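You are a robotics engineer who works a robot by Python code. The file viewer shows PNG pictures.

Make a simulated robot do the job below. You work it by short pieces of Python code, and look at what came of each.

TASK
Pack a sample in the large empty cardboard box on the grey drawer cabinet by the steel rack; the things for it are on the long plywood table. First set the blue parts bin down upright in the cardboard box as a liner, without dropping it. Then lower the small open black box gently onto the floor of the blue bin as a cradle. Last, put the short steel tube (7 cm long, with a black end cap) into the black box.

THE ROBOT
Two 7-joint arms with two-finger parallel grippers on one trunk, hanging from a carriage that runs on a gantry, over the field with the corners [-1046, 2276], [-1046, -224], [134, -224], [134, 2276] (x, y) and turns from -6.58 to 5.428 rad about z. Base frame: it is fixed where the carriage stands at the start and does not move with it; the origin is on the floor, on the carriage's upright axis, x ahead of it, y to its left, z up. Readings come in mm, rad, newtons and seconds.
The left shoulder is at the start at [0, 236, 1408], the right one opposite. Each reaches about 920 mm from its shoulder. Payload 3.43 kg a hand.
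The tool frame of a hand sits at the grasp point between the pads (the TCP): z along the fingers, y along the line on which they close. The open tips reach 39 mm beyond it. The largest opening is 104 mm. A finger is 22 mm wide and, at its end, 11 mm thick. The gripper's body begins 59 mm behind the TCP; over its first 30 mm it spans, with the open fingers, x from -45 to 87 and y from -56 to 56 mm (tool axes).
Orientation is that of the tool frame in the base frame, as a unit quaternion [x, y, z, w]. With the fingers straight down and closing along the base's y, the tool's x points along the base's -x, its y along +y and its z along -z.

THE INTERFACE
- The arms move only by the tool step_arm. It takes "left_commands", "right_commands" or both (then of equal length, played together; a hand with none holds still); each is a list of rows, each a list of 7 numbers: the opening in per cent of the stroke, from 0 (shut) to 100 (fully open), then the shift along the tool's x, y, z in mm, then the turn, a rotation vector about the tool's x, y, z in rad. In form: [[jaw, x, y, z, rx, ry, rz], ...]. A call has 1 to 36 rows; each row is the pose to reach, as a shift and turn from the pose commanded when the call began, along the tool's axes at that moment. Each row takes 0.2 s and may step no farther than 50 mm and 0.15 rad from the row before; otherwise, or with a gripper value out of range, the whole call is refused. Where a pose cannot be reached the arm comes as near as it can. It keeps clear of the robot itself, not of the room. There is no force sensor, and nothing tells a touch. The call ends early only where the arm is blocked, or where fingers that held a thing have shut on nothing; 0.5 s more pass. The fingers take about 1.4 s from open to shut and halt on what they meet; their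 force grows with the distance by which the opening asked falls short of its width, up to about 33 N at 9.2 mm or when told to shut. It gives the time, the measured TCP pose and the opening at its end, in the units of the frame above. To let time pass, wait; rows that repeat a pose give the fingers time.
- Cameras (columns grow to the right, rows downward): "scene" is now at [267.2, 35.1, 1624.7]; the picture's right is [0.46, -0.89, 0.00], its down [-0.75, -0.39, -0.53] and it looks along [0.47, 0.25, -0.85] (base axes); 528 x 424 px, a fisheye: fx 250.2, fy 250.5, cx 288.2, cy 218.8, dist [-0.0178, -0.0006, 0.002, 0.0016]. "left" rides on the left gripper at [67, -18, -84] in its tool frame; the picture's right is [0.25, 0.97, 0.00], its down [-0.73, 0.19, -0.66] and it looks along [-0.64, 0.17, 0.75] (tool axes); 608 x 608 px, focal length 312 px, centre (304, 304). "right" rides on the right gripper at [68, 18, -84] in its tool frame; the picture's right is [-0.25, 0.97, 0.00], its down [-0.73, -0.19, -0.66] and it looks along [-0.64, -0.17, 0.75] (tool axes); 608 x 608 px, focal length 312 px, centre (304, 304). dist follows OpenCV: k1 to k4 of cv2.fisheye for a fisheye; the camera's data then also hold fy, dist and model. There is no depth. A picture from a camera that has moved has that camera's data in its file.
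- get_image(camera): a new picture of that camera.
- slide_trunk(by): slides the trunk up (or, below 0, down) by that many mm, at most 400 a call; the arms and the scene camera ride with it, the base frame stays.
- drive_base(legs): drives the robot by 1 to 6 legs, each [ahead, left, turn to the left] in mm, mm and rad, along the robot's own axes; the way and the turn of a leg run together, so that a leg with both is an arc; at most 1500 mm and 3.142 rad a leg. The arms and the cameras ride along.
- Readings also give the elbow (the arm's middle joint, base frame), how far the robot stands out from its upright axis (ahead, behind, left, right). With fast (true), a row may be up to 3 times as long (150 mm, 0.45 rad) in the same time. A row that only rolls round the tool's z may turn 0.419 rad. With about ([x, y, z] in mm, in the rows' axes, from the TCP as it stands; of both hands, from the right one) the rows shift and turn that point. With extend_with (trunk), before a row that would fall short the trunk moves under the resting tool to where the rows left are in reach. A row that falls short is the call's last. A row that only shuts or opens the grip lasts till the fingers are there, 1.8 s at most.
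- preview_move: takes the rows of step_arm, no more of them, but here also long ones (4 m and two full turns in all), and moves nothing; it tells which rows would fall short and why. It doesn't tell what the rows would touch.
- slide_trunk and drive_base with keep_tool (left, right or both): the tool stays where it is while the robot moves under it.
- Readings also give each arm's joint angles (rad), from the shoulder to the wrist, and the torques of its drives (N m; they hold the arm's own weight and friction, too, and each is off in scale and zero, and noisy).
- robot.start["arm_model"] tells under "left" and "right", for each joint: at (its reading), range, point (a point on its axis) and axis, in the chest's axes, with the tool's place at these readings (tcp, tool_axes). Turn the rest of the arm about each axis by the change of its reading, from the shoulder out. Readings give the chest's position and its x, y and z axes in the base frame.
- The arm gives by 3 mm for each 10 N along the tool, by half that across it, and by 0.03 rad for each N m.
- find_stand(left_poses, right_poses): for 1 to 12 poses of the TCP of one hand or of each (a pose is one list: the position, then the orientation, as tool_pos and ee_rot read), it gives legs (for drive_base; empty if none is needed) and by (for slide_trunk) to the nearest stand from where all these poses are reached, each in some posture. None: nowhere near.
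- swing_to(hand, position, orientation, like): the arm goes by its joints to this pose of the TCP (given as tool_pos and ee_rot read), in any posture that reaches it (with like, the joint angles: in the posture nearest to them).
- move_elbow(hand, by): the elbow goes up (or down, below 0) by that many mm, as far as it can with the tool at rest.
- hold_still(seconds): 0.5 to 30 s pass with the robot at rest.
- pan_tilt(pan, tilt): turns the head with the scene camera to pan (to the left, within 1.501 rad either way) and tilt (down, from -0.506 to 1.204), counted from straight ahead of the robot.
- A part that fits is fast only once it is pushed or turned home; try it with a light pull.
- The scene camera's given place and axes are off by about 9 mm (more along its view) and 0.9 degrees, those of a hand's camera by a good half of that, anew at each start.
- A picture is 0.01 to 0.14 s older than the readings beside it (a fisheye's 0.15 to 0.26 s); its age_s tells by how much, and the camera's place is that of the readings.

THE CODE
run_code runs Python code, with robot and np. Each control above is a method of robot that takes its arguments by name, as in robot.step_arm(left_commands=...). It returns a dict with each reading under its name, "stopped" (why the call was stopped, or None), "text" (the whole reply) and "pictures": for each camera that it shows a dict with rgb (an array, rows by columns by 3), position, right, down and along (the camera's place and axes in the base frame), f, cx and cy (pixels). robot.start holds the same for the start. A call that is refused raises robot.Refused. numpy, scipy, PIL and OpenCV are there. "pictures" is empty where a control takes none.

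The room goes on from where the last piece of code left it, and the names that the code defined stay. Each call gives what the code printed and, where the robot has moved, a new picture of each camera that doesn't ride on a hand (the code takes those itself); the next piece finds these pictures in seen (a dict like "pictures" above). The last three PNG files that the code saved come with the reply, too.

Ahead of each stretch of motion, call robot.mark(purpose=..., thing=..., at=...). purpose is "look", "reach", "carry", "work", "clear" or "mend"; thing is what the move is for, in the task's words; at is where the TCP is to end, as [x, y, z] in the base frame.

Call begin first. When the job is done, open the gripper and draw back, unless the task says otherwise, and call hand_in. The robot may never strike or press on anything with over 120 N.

Request:
begin()

```text
The code runs in /workdir/runs/start0.
time: 0.0
left_tool_pos: [339.4, 428.7, 1149.3]
left_ee_rot: [0.0, 1.0, 0.0, 0.001]
left_width: 103.9
left_joint angles: [0.518, -0.75, 1.66, 1.152, 1.847, 2.861, 1.33]
left_joint torques: [1.08, 8.09, 15.94, 9.54, 0.07, -0.03, 0.15]
left_elbow: [35.3, 256.8, 1219.0]
right_tool_pos: [387.1, -376.0, 1035.0]
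right_ee_rot: [0.0, 1.0, 0.0, 0.001]
right_width: 103.9
right_joint angles: [0.347, -0.466, 1.045, 1.36, 2.138, 2.525, 1.791]
right_joint torques: [0.59, 11.09, 16.59, 14.33, 0.06, 0.12, -0.11]
right_elbow: [46.5, -252.2, 1149.5]
trunk travel left (down, up): [-422.0, 218.0]
robot x, y, heading: [1.0, 1.6, 0.001]
stands out: [443.0, 186.0, 495.0, 442.0]
chest position: [0.7, 0.4, 1409.3]
chest axes: [[1.0, 0.0, 0.0], [0.0, 1.0, 0.0], [0.0, 0.0, 1.0]]
head pan, tilt: [0.482, 1.011]
at 0 s; pictures: scene
```

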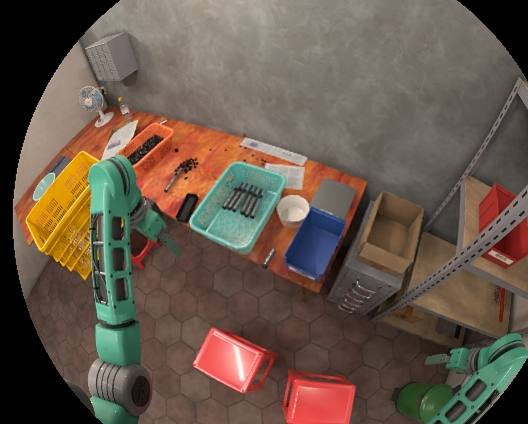

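```python
from PIL import Image
import cv2, json
print(robot.start.keys())
print(robot.start['arm_model'])
def save(p,name,scale=2,crop=None):
    im=Image.fromarray(p['rgb'].astype(np.uint8))
    if crop: im=im.crop(crop)
    im=im.resize((int(im.width*scale),int(im.height*scale)),Image.LANCZOS); im.save(name)
r=robot.get_image(camera='scene'); print(r.keys()); s0=r['pictures']['scene']
print({k:v for k,v in s0.items() if k!='rgb'})
save(s0,'s0.png',3)
l0=robot.get_image(camera='left')['pictures']['left']; save(l0,'l0.png',1.5)
r0=robot.get_image(camera='right')['pictures']['right']; save(r0,'r0.png',1.5)
print({k:v for k,v in l0.items() if k!='rgb'})
```

```text
dict_keys(['stopped', 'text', 'time', 'left_tool_pos', 'left_ee_rot', 'left_width', 'left_joint angles', 'left_joint torques', 'left_elbow', 'right_tool_pos', 'right_ee_rot', 'right_width', 'right_joint angles', 'right_joint torques', 'right_elbow', 'trunk travel left (down, up)', 'robot x, y, heading', 'stands out', 'chest position', 'chest axes', 'head pan, tilt', 'pictures', 'arm_model'])
{'left': {'at': [0.51784, -0.75102, 1.65946, 1.15174, 1.84691, 2.8599, 1.32924], 'range': [[-1.8675, 1.8675], [-1.15192, 2.16421], [-0.45379, 1.65806], [0.03491, 2.56563], [-2.86234, 2.86234], [-2.86234, 2.86234], [-3.00197, 3.00197]], 'point': [[0.0, 235.9, 102.8], [0.0, 235.9, 0.0], [-95.9, 181.3, -118.2], [35.0, 255.8, -188.0], [142.7, 317.2, -164.5], [339.1, 429.1, -44.0], [339.1, 429.1, -114.0]], 'axis': [[0.0, 0.0, 1.0], [0.495, -0.8689, 0.0], [0.495, -0.8689, 0.0], [0.495, -0.8689, 0.0], [-0.7668, -0.4368, -0.4702], [-0.8408, -0.2073, 0.5001], [-0.0001, -0.0001, 1.0]], 'slides': [False, False, False, False, False, False, False], 'tcp': [339.1, 429.1, -258.5], 'tool_axes': [[-1.0, 0.0, -0.0001], [0.0, 1.0, 0.0001], [0.0001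, 0.0001, -1.0]]}, 'right': {'at': [0.3475, -0.4653, 1.0458, 1.36014, 2.13785, 2.52479, 1.79053], 'range': [[-1.8675, 1.8675], [-1.15192, 2.16421], [-0.45379, 1.65806], [0.03491, 2.56563], [-2.86234, 2.86234], [-2.86234, 2.86234], [-3.00197, 3.00197]], 'point': [[0.0, -235.9, 102.8], [0.0, -235.9, 0.0], [-68.2, -211.2, -144.5], [44.7, -252.1, -259.1], [163.1, -295.0, -250.6], [387.6, -376.3, -158.0], [387.6, -376.3, -228.0]], 'axis': [[0.0, 0.0, -1.0], [-0.3405, -0.9403, 0.0], [-0.3405, -0.9403, 0.0], [-0.3405, -0.9403, 0.0], [0.8767, -0.3175, 0.3614], [0.8451, 0.1888, -0.5002], [-0.0001, 0.0, -1.0]], 'slides': [False, False, False, False, False, False, False], 'tcp': [387.6, -376.2, -372.5], 'tool_axes': [[-1.0, 0.0001, 0.0001], [0.0001, 1.0, 0.0], [-0.0001, 0.0, -1.0]]}}
dict_keys(['stopped', 'text', 'taken', 'pictures'])
{'position': array([ 267.2,   35.1, 1624.7]), 'right': array([ 0.4626, -0.8866,  0.    ]), 'down': array([-0.7512, -0.3919, -0.5311]), 'along': array([ 0.4709,  0.2457, -0.8473]), 'f': 250.2, 'cx': 288.2, 'cy': 218.8, 'fy': 250.5, 'dist': array([-0.0178, -0.0006,  0.002 ,  0.0016]), 'model': 'fisheye', 'age_s': 0.199}
{'position': array([ 273.4,  410.3, 1233.2]), 'right': array([-0.2522,  0.9677, -0.    ]), 'down': array([0.7291, 0.1901, 0.6575]), 'along': array([ 0.6363,  0.1658, -0.7535]), 'f': 312.1, 'cx': 304.0, 'cy': 304.0, 'age_s': 0.113}
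at 0 s; pictures: s0.png, l0.png, r0.png
```

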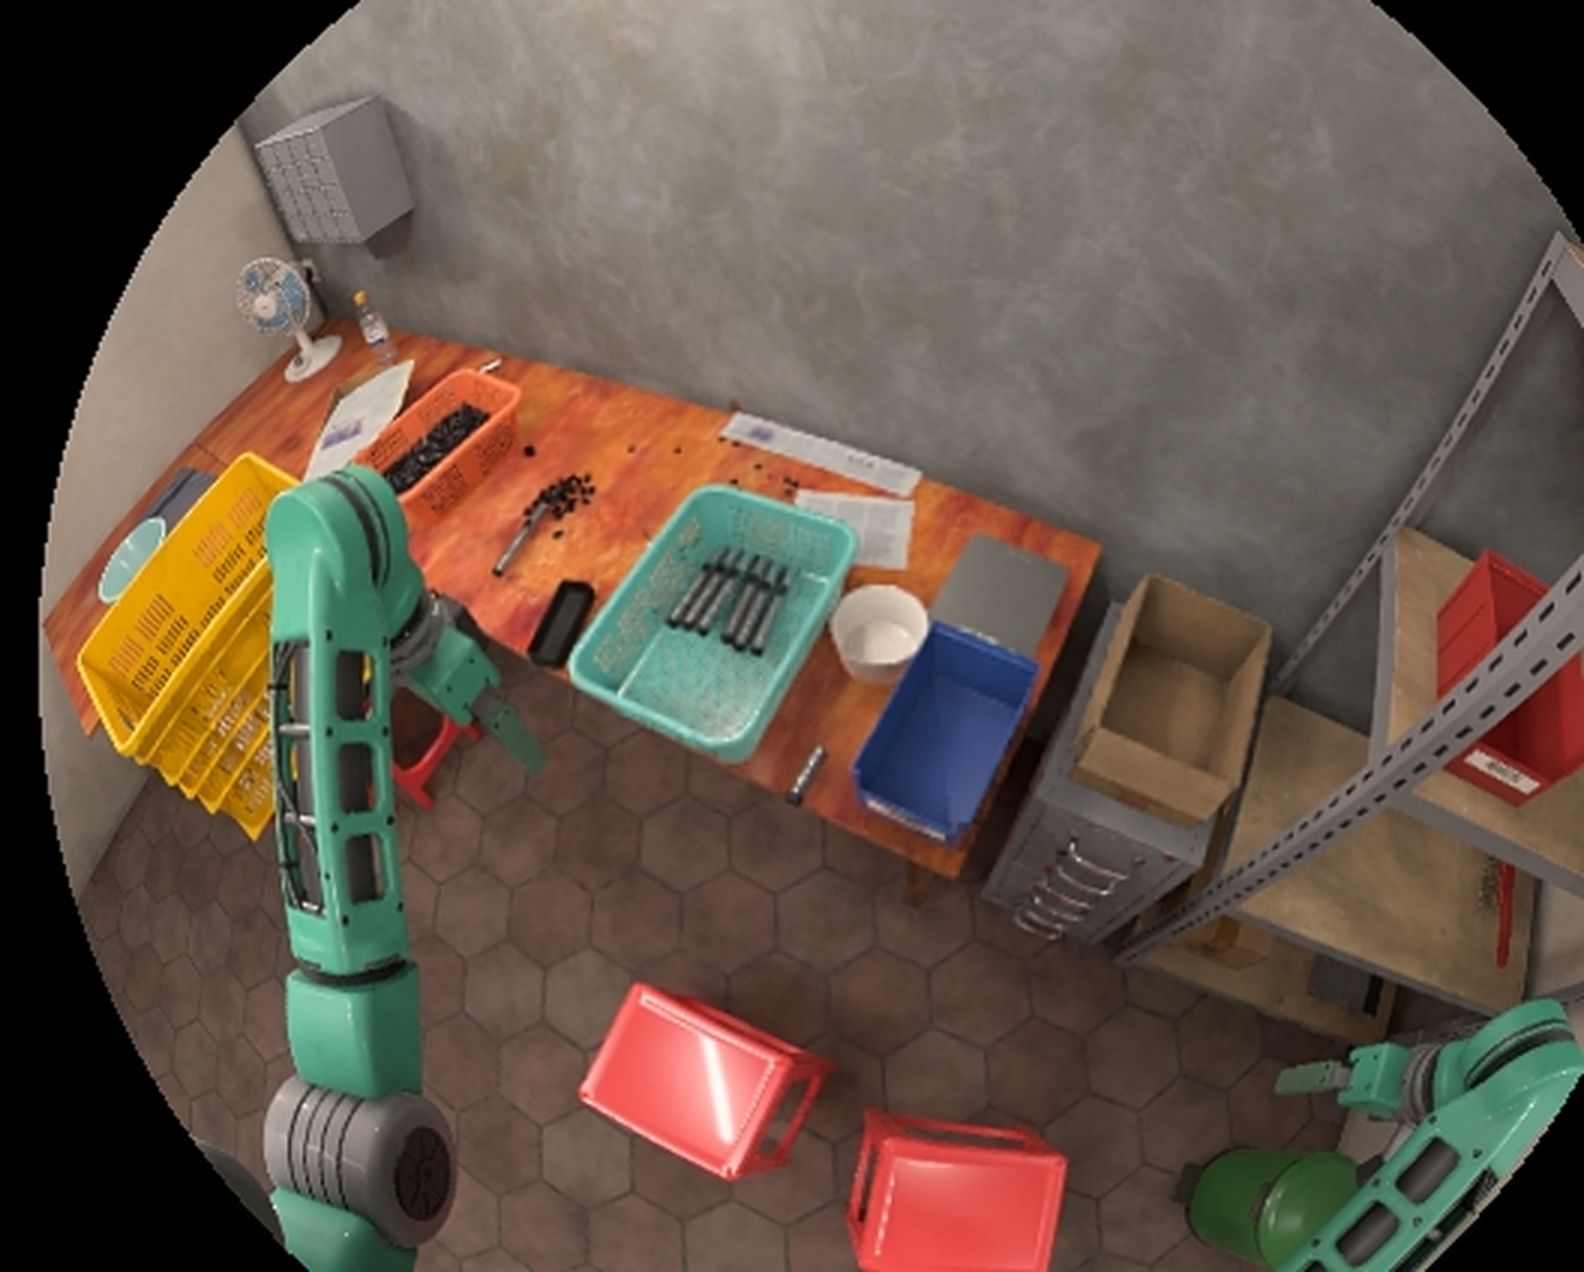

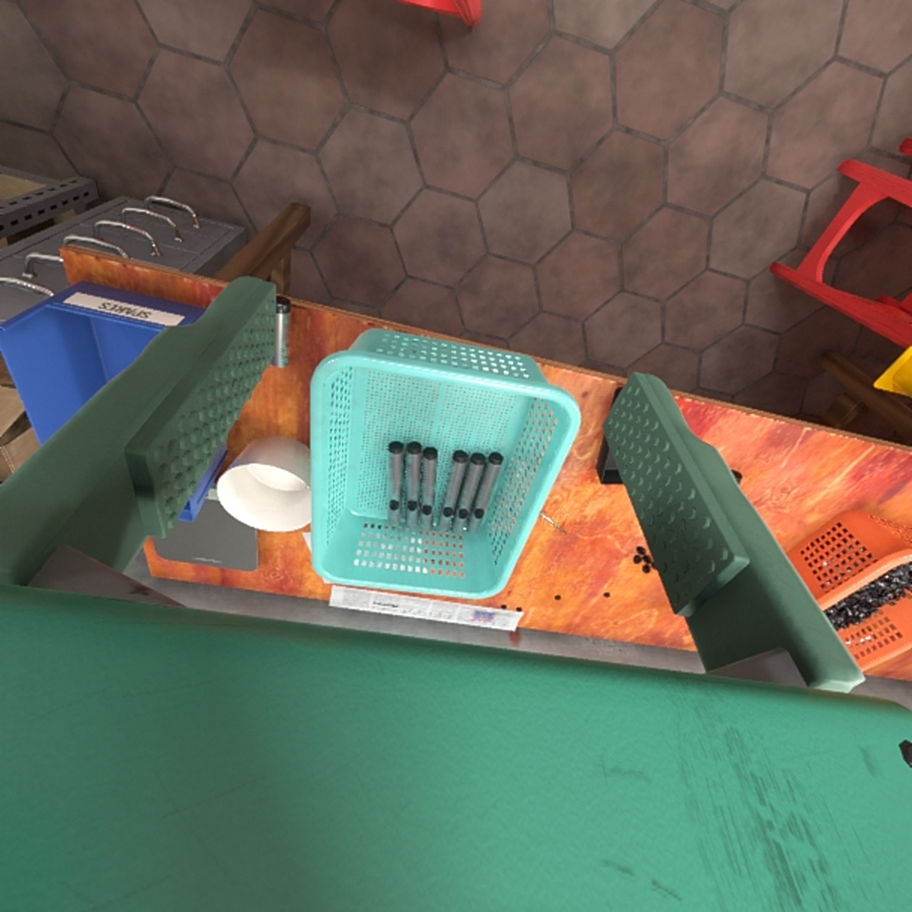

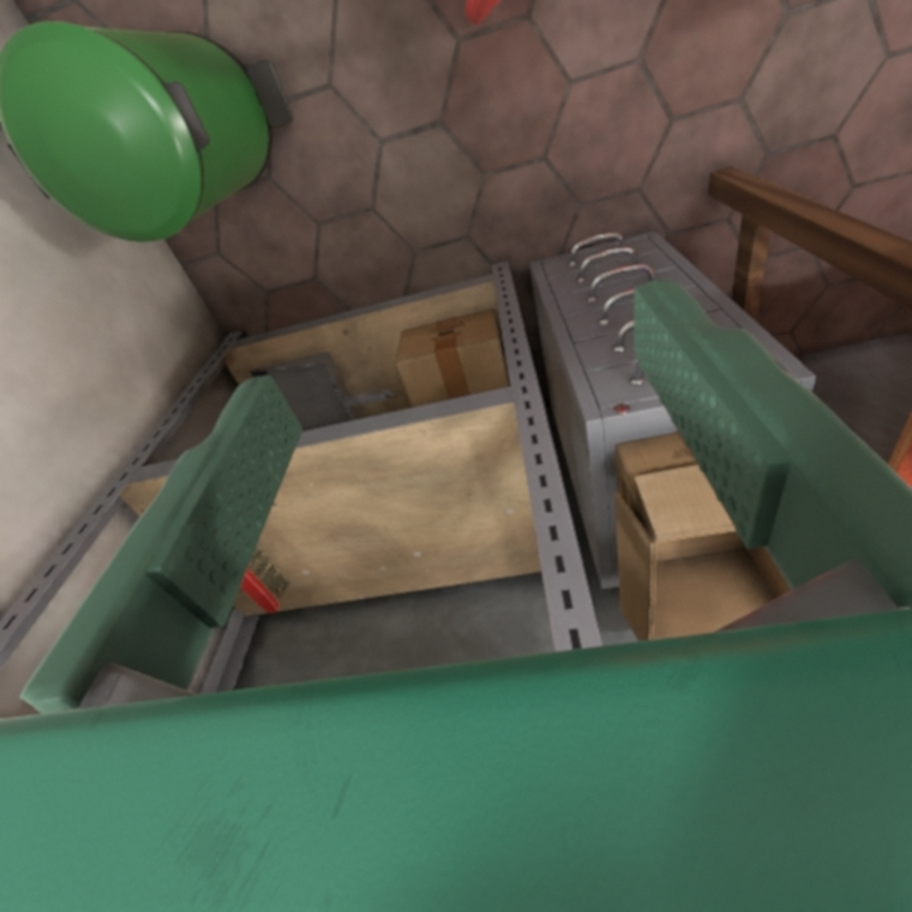

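```python
from scipy.spatial.transform import Rotation as Rot
from PIL import ImageDraw
np.set_printoptions(precision=3,suppress=True,linewidth=150)
def ray(p,u,v):
    if p.get('model')=='fisheye':
        K=np.array([[p['f'],0,p['cx']],[0,p['fy'],p['cy']],[0,0,1]])
        x,y=cv2.fisheye.undistortPoints(np.array([[[u,v]]],float),K,np.array(p['dist'],float))[0,0]
    else:
        x=(u-p['cx'])/p['f']; y=(v-p['cy'])/p['f']
    d=x*np.array(p['right'])+y*np.array(p['down'])+np.array(p['along'])
    return np.array(p['position'],float), d/np.linalg.norm(d)
def proj(p,P):
    P=np.asarray(P,float); d=P-np.array(p['position'])
    x=d@np.array(p['right']); y=d@np.array(p['down']); z=d@np.array(p['along'])
    if p.get('model')=='fisheye':
        r=np.hypot(x,y); th=np.arctan2(r,z); k=p['dist']
        td=th*(1+k[0]*th**2+k[1]*th**4+k[2]*th**6+k[3]*th**8)
        return np.stack([p['cx']+p['f']*td*x/np.maximum(r,1e-9), p['cy']+p['fy']*td*y/np.maximum(r,1e-9)],-1)
    z=np.where(z>1e-3,z,1e-3)
    return np.stack([p['cx']+p['f']*x/z,p['cy']+p['f']*y/z],-1)
def onz(p,u,v,z):
    o,d=ray(p,u,v); return o+d*(z-o[2])/d[2]
def tri(*obs):
    A=np.zeros((3,3));b=np.zeros(3);R=[]
    for p,u,v in obs:
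        o,d=ray(p,u,v); M=np.eye(3)-np.outer(d,d); A+=M;b+=M@o;R.append((o,M))
    X=np.linalg.solve(A,b); return X,[round(float(np.linalg.norm(M@(X-o))),1) for o,M in R]
def zoom(p,name,box,scale=None,step=10,pts=None,lines=None,gamma=1.0):
    x0,y0,x1,y1=box
    if scale is None: scale=max(1,int(1100/max(x1-x0,y1-y0)))
    a=p['rgb'].astype(float)
    if gamma!=1: a=255*(a/255)**gamma
    im=Image.fromarray(a.clip(0,255).astype(np.uint8)).crop(box).resize(((x1-x0)*scale,(y1-y0)*scale),Image.BICUBIC)
    d=ImageDraw.Draw(im)
    f=lambda u,v:((u-x0+0.5)*scale,(v-y0+0.5)*scale)
    for u in range((x0//step+1)*step,x1,step):
        X,_=f(u,0); d.line([(X,0),(X,8)],fill=(255,255,0)); d.text((X-8,9),str(u),fill=(255,255,0))
        for v in range((y0//step+1)*step,y1,step):
            X,Y=f(u,v); d.point([(X,Y),(X+1,Y),(X,Y+1),(X-1,Y),(X,Y-1)],fill=(255,255,0))
    for v in range((y0//step+1)*step,y1,step):
        _,Y=f(0,v); d.line([(0,Y),(8,Y)],fill=(255,255,0)); d.text((10,Y-5),str(v),fill=(255,255,0))
    if pts is not None:
        for P in pts:
            X,Y=f(*proj(p,P)); d.ellipse([X-3,Y-3,X+3,Y+3],outline=(255,0,255))
    if lines is not None:
        for L in lines:
            L=np.asarray(L,float)
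            Q=np.concatenate([np.linspace(L[i],L[i+1],12) for i in range(len(L)-1)])
            d.line([f(*q) for q in proj(p,Q)],fill=(255,0,255),width=1)
    im.save(name)
def grab(cam,n=4):
    ps=[robot.get_image(camera=cam)['pictures'][cam] for i in range(n)]
    p=dict(ps[-1]); p['rgb']=np.mean([q['rgb'].astype(float) for q in ps],0); return p
s0=grab('scene',8); l0=grab('left'); r0=grab('right')
zoom(s0,'a.png',(250,170,440,320))
zoom(l0,'b.png',(0,140,240,400))
zoom(r0,'c.png',(370,240,560,440))
```

```text
at 0 s; pictures: a.png, b.png, c.png
```

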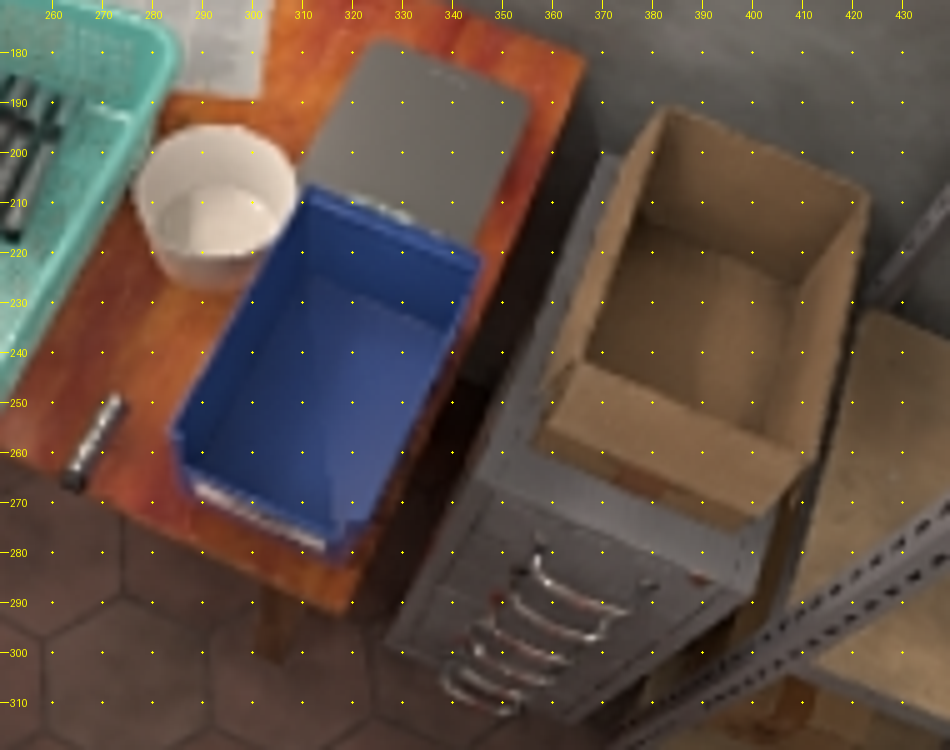

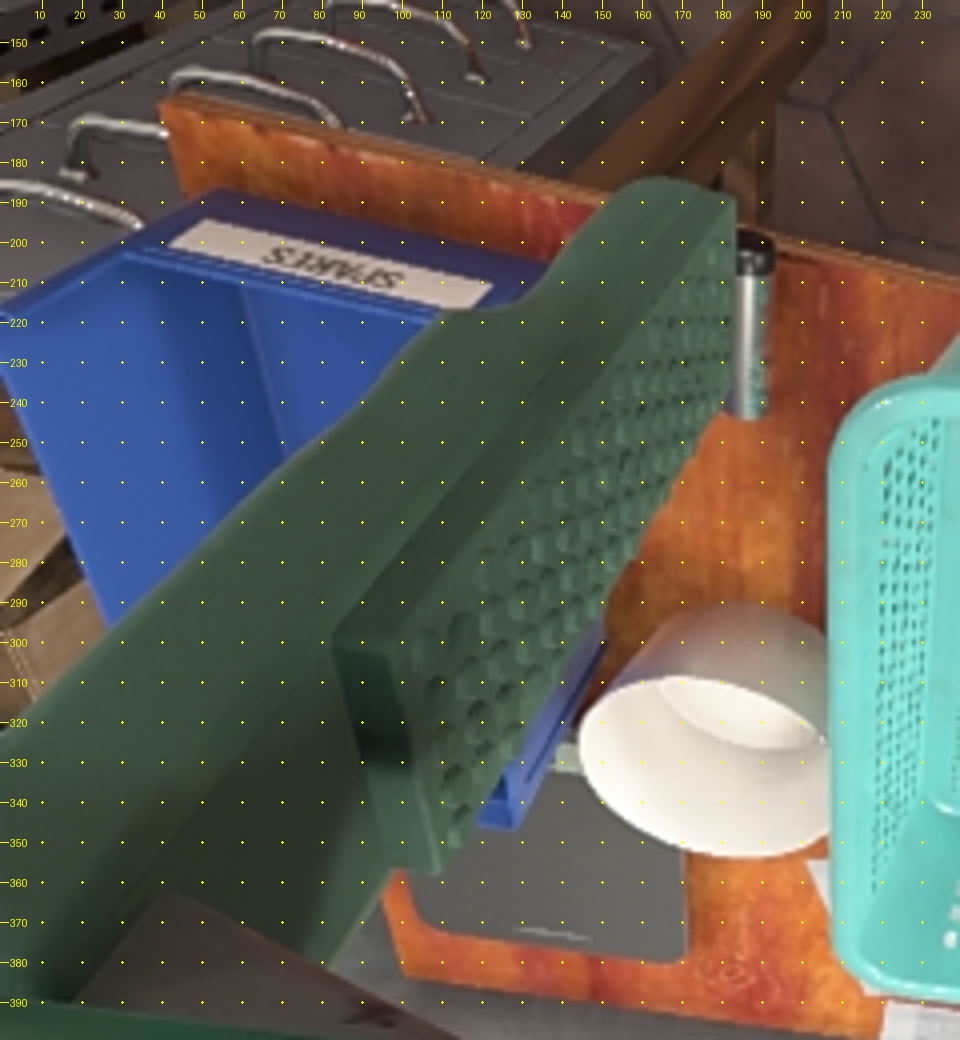

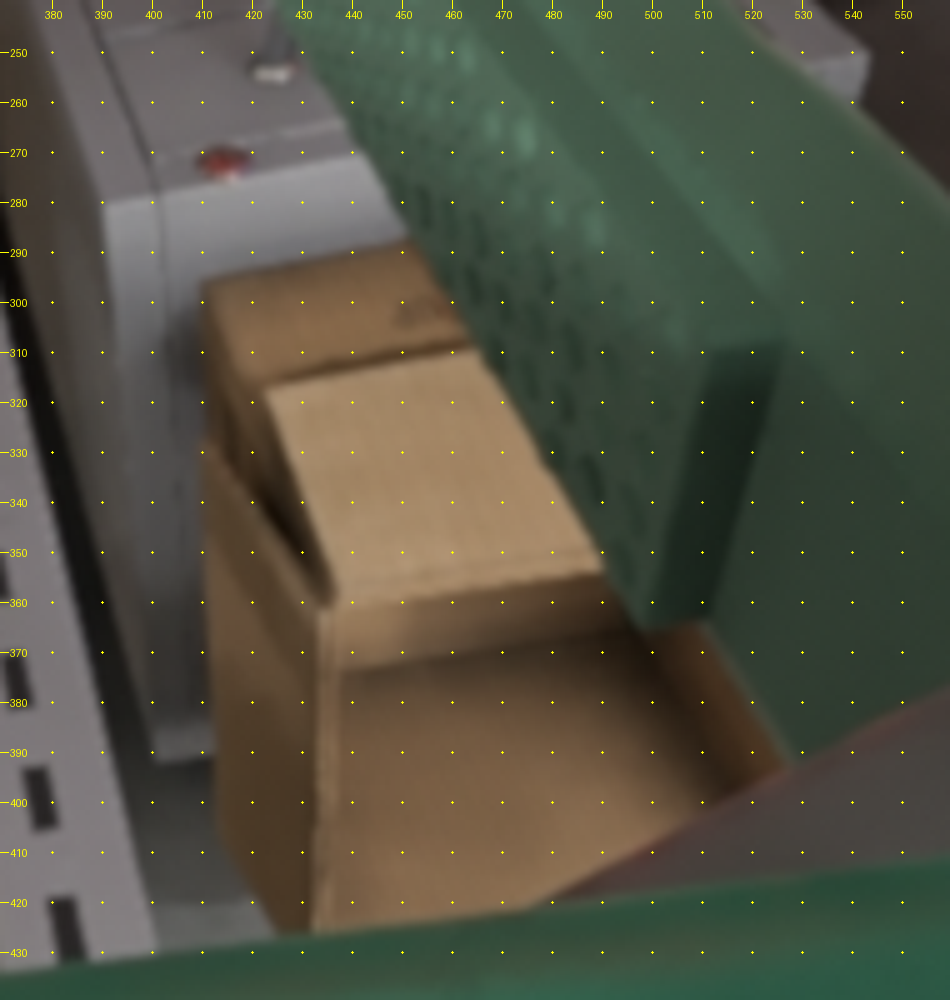

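```python
print('table near right',tri((s0,318.5,292),(l0,39.5,165.5)))
print('table far right',tri((s0,366.5,182),(l0,100.5,383.5)))
print('tube cap',tri((s0,264.5,265.5),(l0,187,202)))
print('tube end',tri((s0,273.3,249),(l0,186,243)))
print('bin far left top',tri((s0,311,206),(l0,128,346)))
print('bin front right lip',tri((s0,317.5,277),(l0,30,203)))
print('bin front right bottom',tri((s0,317,283),(l0,54,186.5)))
print('label',tri((s0,314.5,278),(l0,42,200.5)))
print('cab front right top',tri((s0,399.5,289),(r0,390.5,280.5)))
print('cab front left top',tri((s0,344.5,264.5),(r0,543,250.5)))
print('cab lock',tri((s0,389.5,285),(r0,414,272)))
print('box near right rim',tri((s0,411,262),(r0,435.5,361)))
print('box flap right',tri((s0,398,275.5),(r0,422.5,317)))
zoom(s0,'a.png',(130,140,240,240))
zoom(l0,'b.png',(340,230,520,400))
zoom(s0,'c.png',(350,60,528,340),step=20)
```

```text
table near right (array([534.54 ,  48.378, 720.793]), [2.9, 2.9])
table far right (array([1126.3  ,   52.266,  729.096]), [2.8, 2.8])
tube cap (array([532.628, 276.297, 729.669]), [3.0, 3.0])
tube end (array([606.878, 277.989, 738.286]), [2.7, 2.7])
bin far left top (array([784.573, 206.949, 849.636]), [4.1, 4.1])
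bin front right lip (array([559.234,  73.036, 795.654]), [3.9, 3.9])
bin front right bottom (array([560.795,  67.964, 729.523]), [3.4, 3.4])
label (array([556.791,  82.012, 783.471]), [2.5, 2.5])
cab front right top (array([ 738.581, -283.024,  603.2  ]), [1.8, 1.8])
cab front left top (array([735.798,  -1.089, 610.036]), [0.5, 0.5])
cab lock (array([ 741.893, -233.049,  589.259]), [0.0, 0.0])
box near right rim (array([ 786.663, -245.613,  779.462]), [4.3, 4.3])
box flap right (array([ 761.638, -238.727,  688.719]), [11.0, 11.0])
at 0 s; pictures: a.png, b.png, c.png
```

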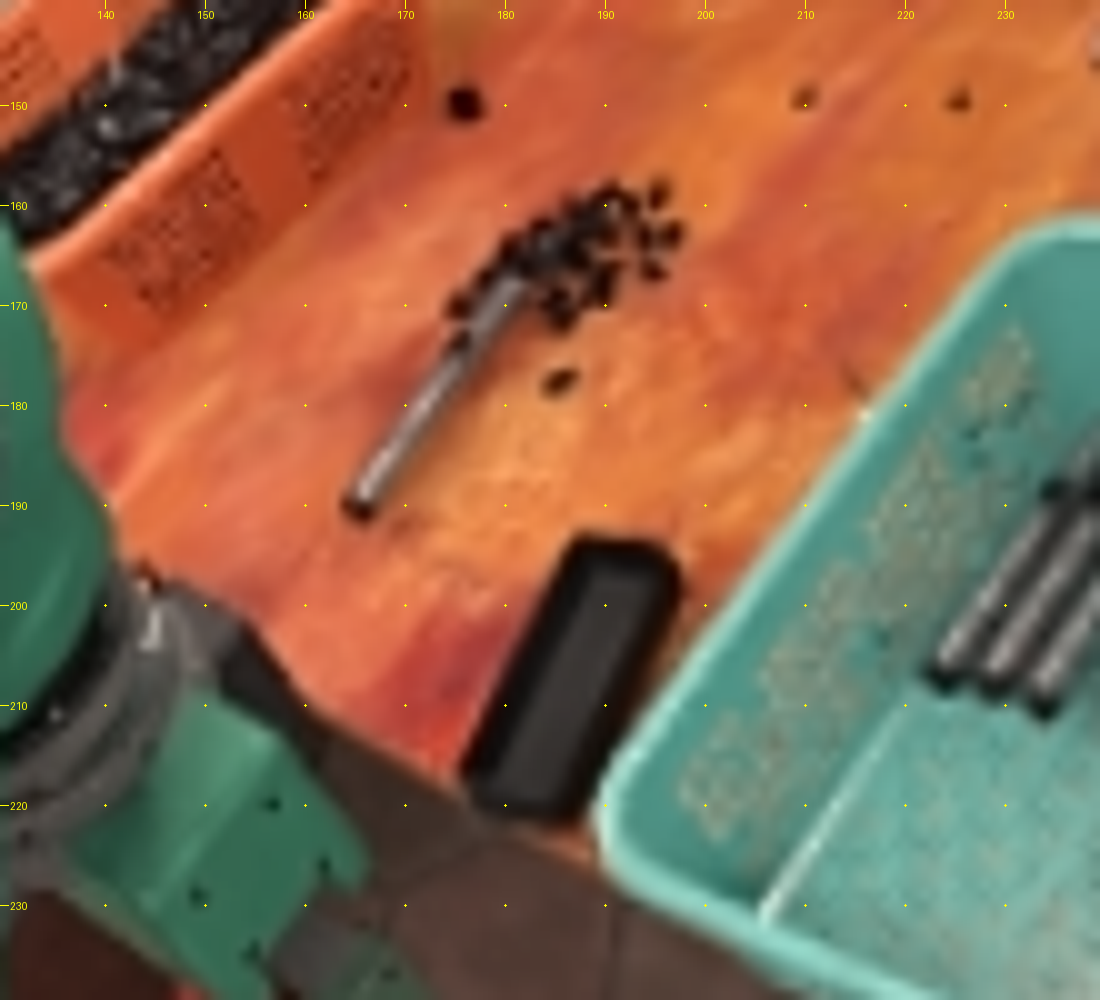

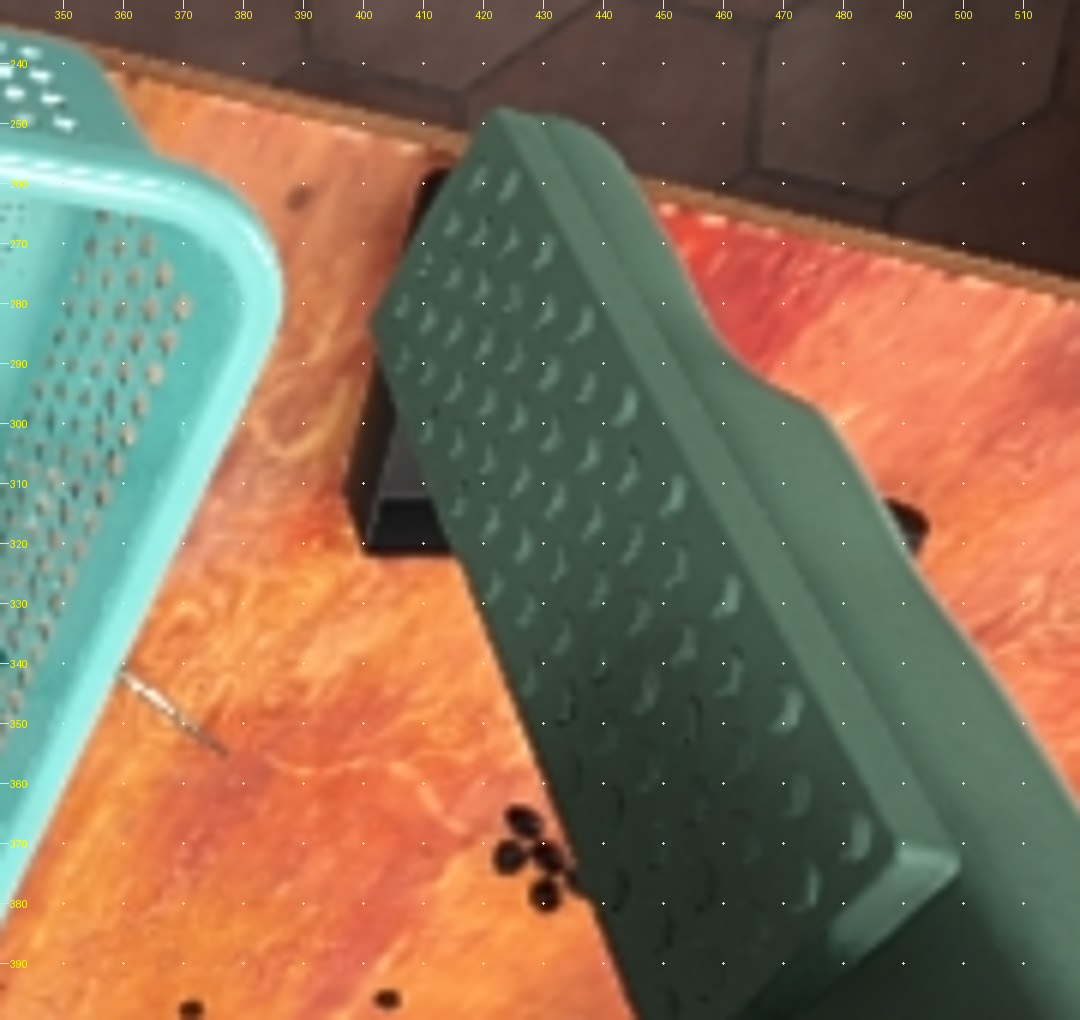

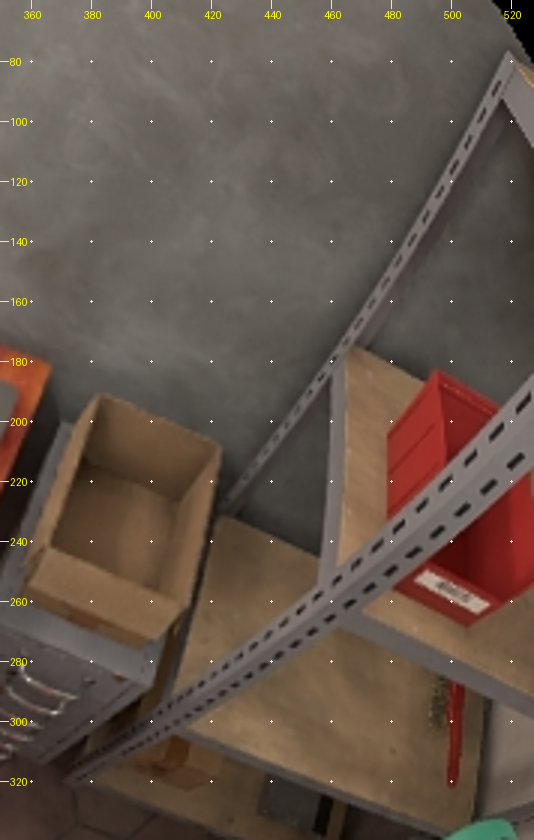

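```python
def ortho(p,name,z,xr,yr,res=2.0,step=50,gamma=1.0,lines=None):
    xs=np.arange(xr[1],xr[0],-1/res); ys=np.arange(yr[1],yr[0],-1/res)
    X,Y=np.meshgrid(xs,ys,indexing='ij'); P=np.stack([X,Y,np.full_like(X,z)],-1)
    uv=proj(p,P).astype(np.float32)
    a=cv2.remap(p['rgb'].astype(np.float32),uv[...,0],uv[...,1],cv2.INTER_CUBIC).clip(0,255)
    a=255*(a/255)**gamma
    im=Image.fromarray(a.astype(np.uint8)); d=ImageDraw.Draw(im)
    f=lambda x,y:((yr[1]-y)*res,(xr[1]-x)*res)
    for x in range(int(np.ceil(xr[0]/step))*step,xr[1],step):
        d.text((2,f(x,0)[1]-5),str(x),fill=(255,255,0))
        for y in range(int(np.ceil(yr[0]/step))*step,yr[1],step):
            u,v=f(x,y); d.line([(u-3,v),(u+3,v)],fill=(255,255,0)); d.line([(u,v-3),(u,v+3)],fill=(255,255,0))
    for y in range(int(np.ceil(yr[0]/step))*step,yr[1],step): d.text((f(0,y)[0]-8,2),str(y),fill=(255,255,0))
    if lines is not None:
        for L in lines: d.line([f(q[0],q[1]) for q in L],fill=(255,0,255))
    im.save(name)
ortho(s0,'a.png',845,(480,860),(0,330),res=3)
ortho(s0,'b.png',778,(700,1180),(-380,60),res=2.4)
for n,uv in dict(FL=(383,191),FR=(422.5,208),NR=(411,262),NL=(365.5,242)).items(): print('box',n,onz(s0,*uv,778))
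for n,uv in dict(FL=(311,206),FR=(345.5,221.5),NR=(322,274),NL=(284,255.5)).items(): print('bin',n,onz(s0,*uv,845))
print('rack near foot',onz(s0,372,319.5,0),onz(r0,334,176,0), 'shelf',onz(s0,407,303,500))
print('post',tri((s0,407,303),(r0,343,268)))
for uv in [(186.5,193),(197,194),(187,222),(176,218)]: print('black',onz(s0,*uv,750))
print(tri((s0,197,194.5),(l0,400.5,322)))
print('long tube',onz(s0,165,190.5,733),onz(s0,181,168,733))
zoom(s0,'c.png',(130,100,200,150),step=10)
```

```text
box FL [1070.567  -33.839  778.   ]
box FR [1075.319 -239.772  778.   ]
box NR [ 783.828 -242.595  778.   ]
box NL [782.792 -36.888 778.   ]
bin FL [791.797 210.708 845.   ]
bin FR [788.681  66.644 845.   ]
bin NR [561.752  62.984 845.   ]
bin NL [563.823 205.946 845.   ]
rack near foot [ 728.52 -352.12    0.  ] [ 716.88  -353.393    0.   ] shelf [ 731.216 -375.931  500.   ]
post (array([ 724.675, -370.012,  534.243]), [8.8, 8.8])
black [658.389 781.511 750.   ]
black [677.665 727.652 750.   ]
black [535.408 670.974 750.   ]
black [525.826 733.847 750.   ]
(array([676.673, 728.702, 750.143]), [2.5, 2.5])
long tube [625.106 919.666 733.   ] [781.358 945.15  733.   ]
at 0 s; pictures: a.png, b.png, c.png
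```

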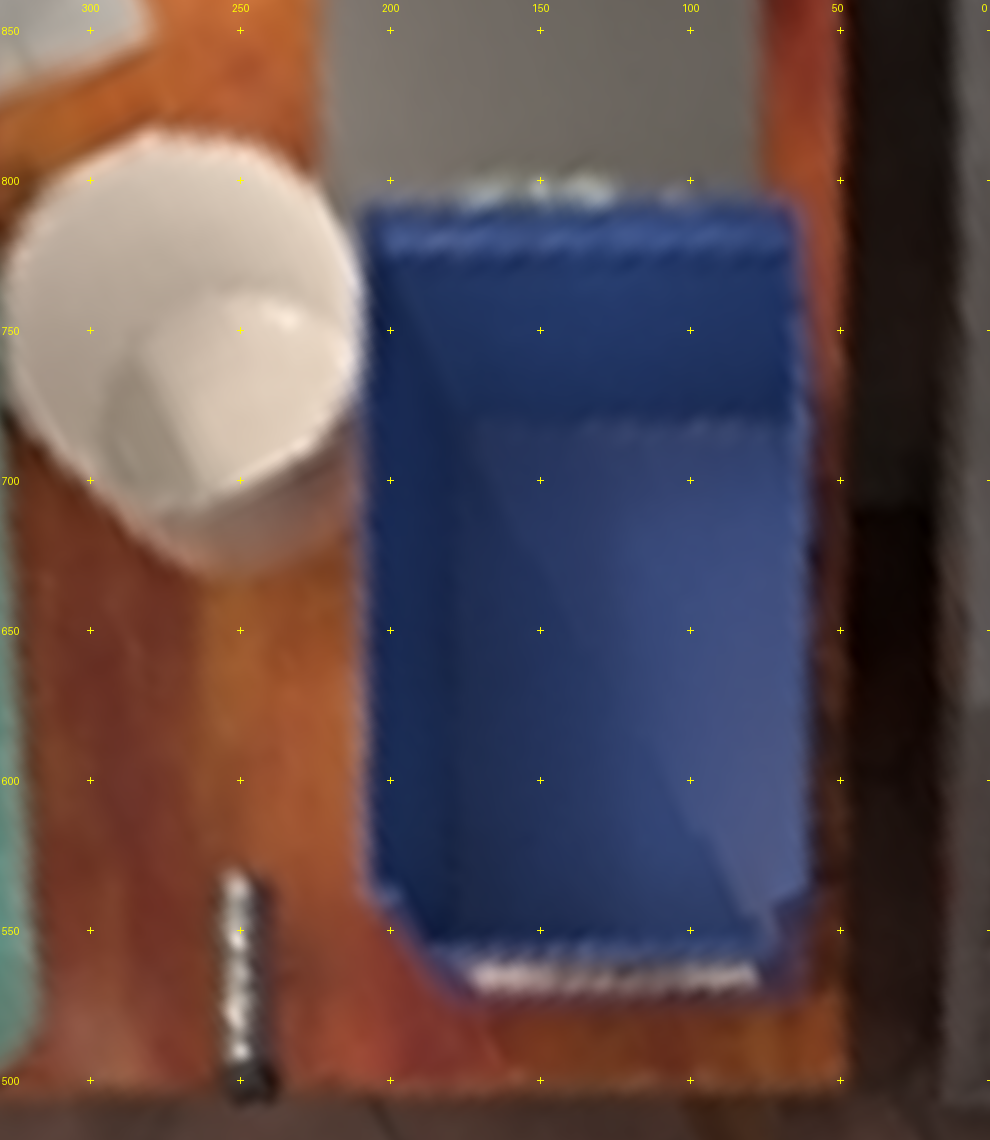

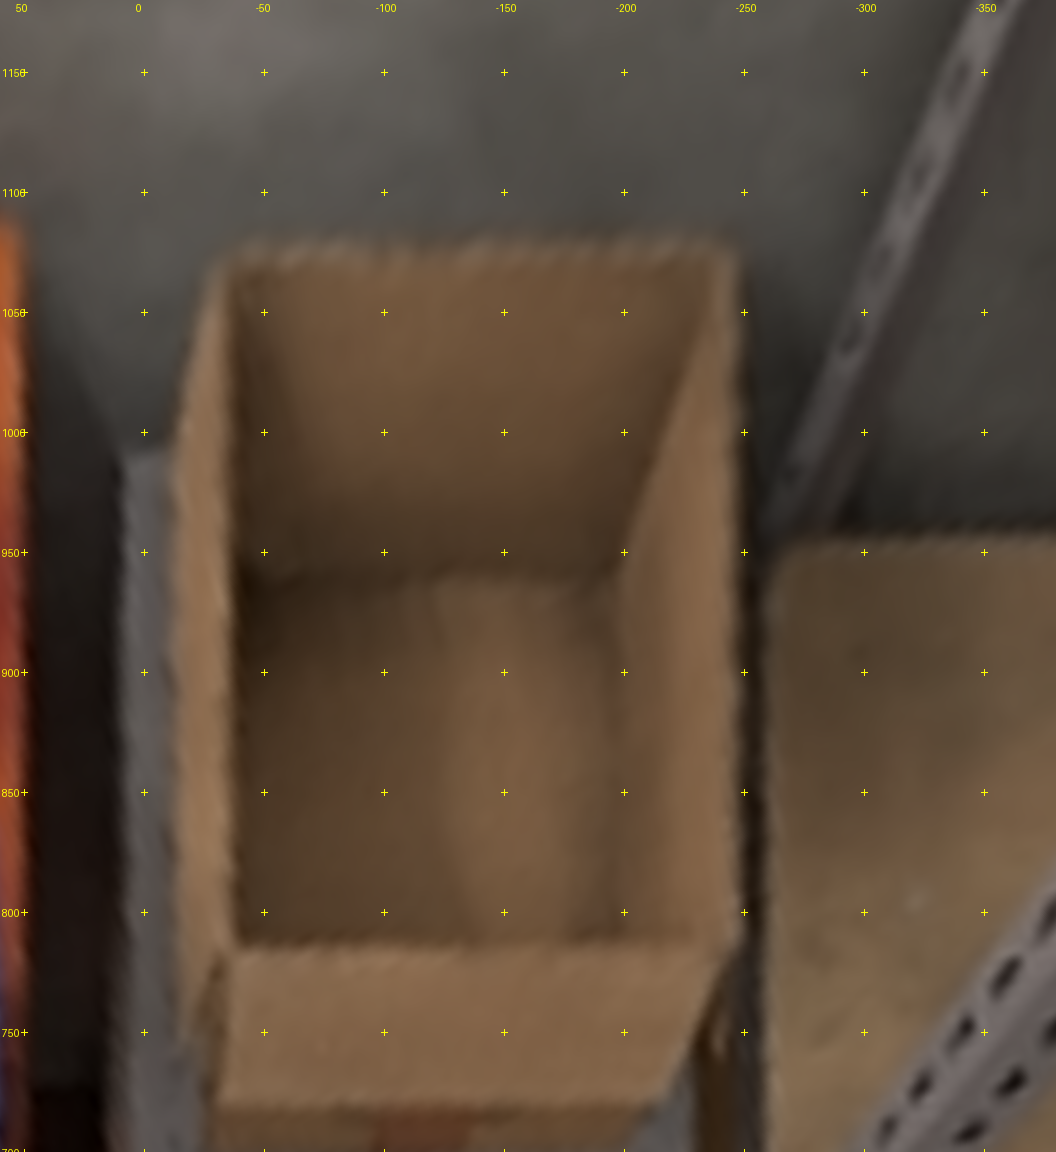

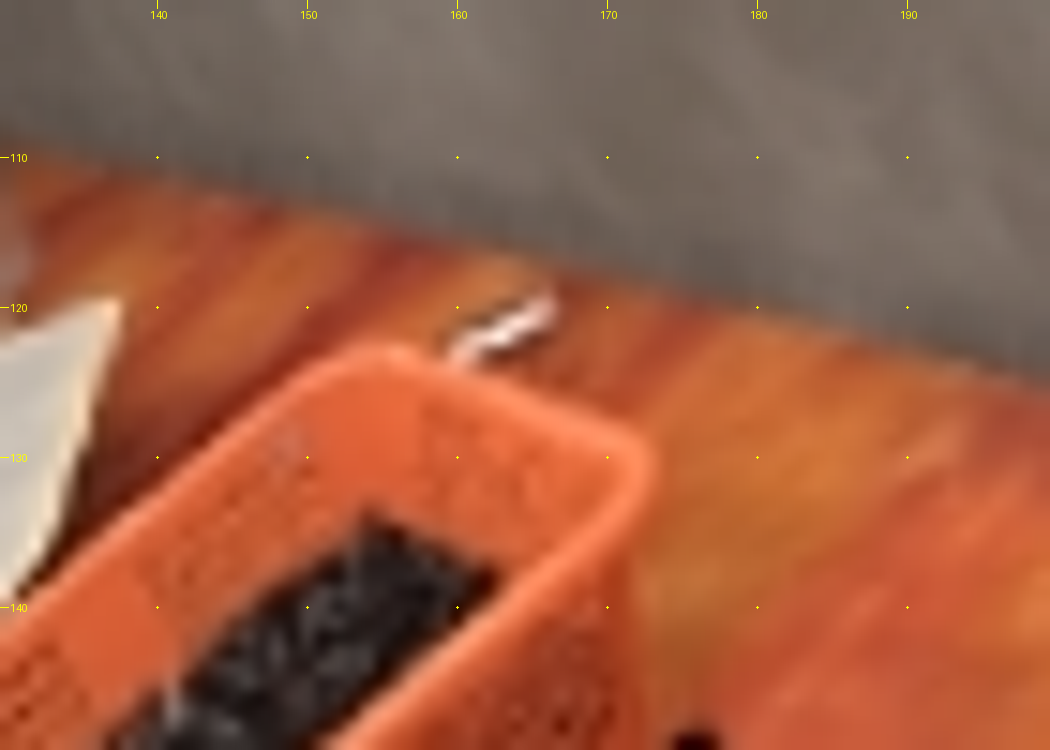

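```python
from scipy.optimize import least_squares
AM=robot.start['arm_model']
def fk(hand,q):
    m=AM[hand]; R=np.eye(3); t=np.zeros(3); pts=[]
    for i in range(7):
        p=np.array(m['point'][i]); a=np.array(m['axis'][i]); a=a/np.linalg.norm(a)
        pts.append(R@p+t)
        Ri=Rot.from_rotvec(a*(q[i]-m['at'][i])).as_matrix()
        t=t+R@(p-Ri@p); R=R@Ri
    return R@np.array(m['tcp'])+t, R@np.array(m['tool_axes']).T, np.array(pts)
# planar reach for a vertical tool
m=AM['left']; rg=np.array(m['range'])
res={}
for q2 in np.linspace(*rg[1],34):
  for q3 in np.linspace(*rg[2],18):
    for q4 in np.linspace(*rg[3],26):
        _,_,P=fk('left',[0,q2,q3,q4,0,0,0])
        w=P[5]; d=P[5]-P[4]; el=np.arctan2(d[2],d[0])
        if el<0.49 and w[0]>0:
            k=int(round((w[2]-214.5)/50))*50; res.setdefault(k,[]).append(w[0])
for k in sorted(res): print(k,round(min(res[k])),round(max(res[k])))
D=[0,1,0,0]
for h in ('left','right'):
    for name,ps in dict(bin=[[670,63,850],[670,63,950],[928,-205,950],[928,-205,735]],blk=[[928,-135,655],[928,-135,900]],
       al=[[670,63,850],[670,63,950],[928,-205,950],[928,-205,735],[928,-135,655],[570,277,765],[570,277,900]]).items():
        r=robot.find_stand(**{h+'_poses':[p+D for p in ps]}); print(h,name,r['text'])
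print('other shiny',onz(s0,160,123.5,733),onz(s0,166,119.5,733))
print('right wall foot',onz(r0,150,221,0),onz(r0,112,162,0),'green',onz(s0,410,400,0))
```

```text
-900 1 236
-850 0 351
-800 1 423
-750 2 479
-700 0 528
-650 3 571
-600 0 605
-550 10 628
-500 41 654
-450 94 670
-400 5 686
-350 145 694
-300 164 703
-250 314 705
-200 477 706
-150 524 704
-100 538 697
-50 603 690
0 637 679
50 642 661
100 628 641
left bin legs: [[130.4, -223.8, 0.0], [0.0, 0.0, -1.047]]
by: -200.0
left blk legs: [[130.4, -75.0, 0.0], [0.0, 0.0, -1.571]]
by: -400.0
left al legs: None
by: None
right bin legs: [[130.4, -75.0, 0.0], [0.0, 0.0, 1.047]]
by: -200.0
right blk legs: [[130.4, -75.0, 0.0], [0.0, 0.0, 1.571]]
by: -400.0
right al legs: [[130.4, -150.0, 0.0], [0.0, 0.0, 1.571]]
by: -200.0
other shiny [1038.998 1429.059  733.   ] [1089.699 1417.915  733.   ]
right wall foot [  703.884 -1074.268     0.   ] [  479.245 -1076.683     0.   ] green [ 298.473 -848.748    0.   ]
at 0 s; pictures: scene
```

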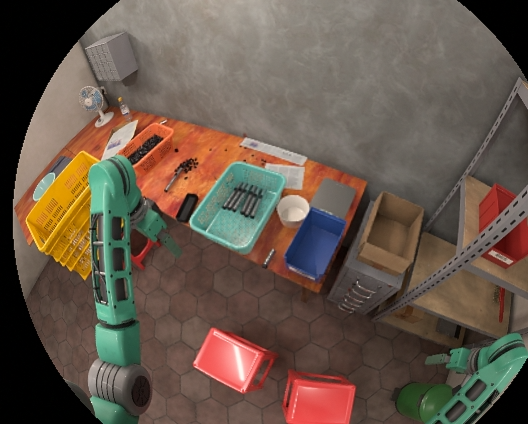

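```python
ST=dict(robot.start)
def upd(r,show=True):
    global ST
    ST.update({k:v for k,v in r.items() if k not in('pictures','text')})
    if show: print(r['text'])
    return r
robot.mark(purpose='reach',thing='blue parts bin',at=[672,65,852])
upd(robot.drive_base(legs=[[115.0,-71.0,1.1]]))
upd(robot.pan_tilt(pan=-1.3,tilt=0.98),False)
s1=grab('scene',8); r1=grab('right')
save(s1,'a.png',2.5); zoom(r1,'b.png',(0,0,608,480),scale=2,step=40)
```

```text
time: 3.2
left_tool_pos: [-93.0, 498.3, 1150.4]
left_ee_rot: [-0.518, 0.855, 0.001, 0.0]
left_width: 103.9
left_joint angles: [0.518, -0.75, 1.66, 1.152, 1.847, 2.861, 1.33]
left_joint torques: [1.15, 8.04, 15.36, 9.29, -0.01, 0.05, 0.17]
left_elbow: [-78.4, 147.6, 1216.7]
right_tool_pos: [642.7, 168.5, 1036.1]
right_ee_rot: [-0.518, 0.856, -0.001, 0.0]
right_width: 103.9
right_joint angles: [0.347, -0.466, 1.045, 1.36, 2.138, 2.525, 1.791]
right_joint torques: [0.76, 10.55, 16.29, 14.69, 0.13, 0.1, -0.09]
right_elbow: [370.4, -78.9, 1147.4]
trunk travel left (down, up): [-422.0, 218.0]
robot x, y, heading: [132.4, -4.8, 1.089]
stands out: [443.0, 186.0, 495.0, 442.0]
chest position: [130.4, -1.4, 1408.4]
chest axes: [[0.4627, 0.8865, -0.0002], [-0.8865, 0.4627, -0.0002], [-0.0001, 0.0003, 1.0]]
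head pan, tilt: [0.482, 1.011]
at 5 s; pictures: scene, a.png, b.png
```

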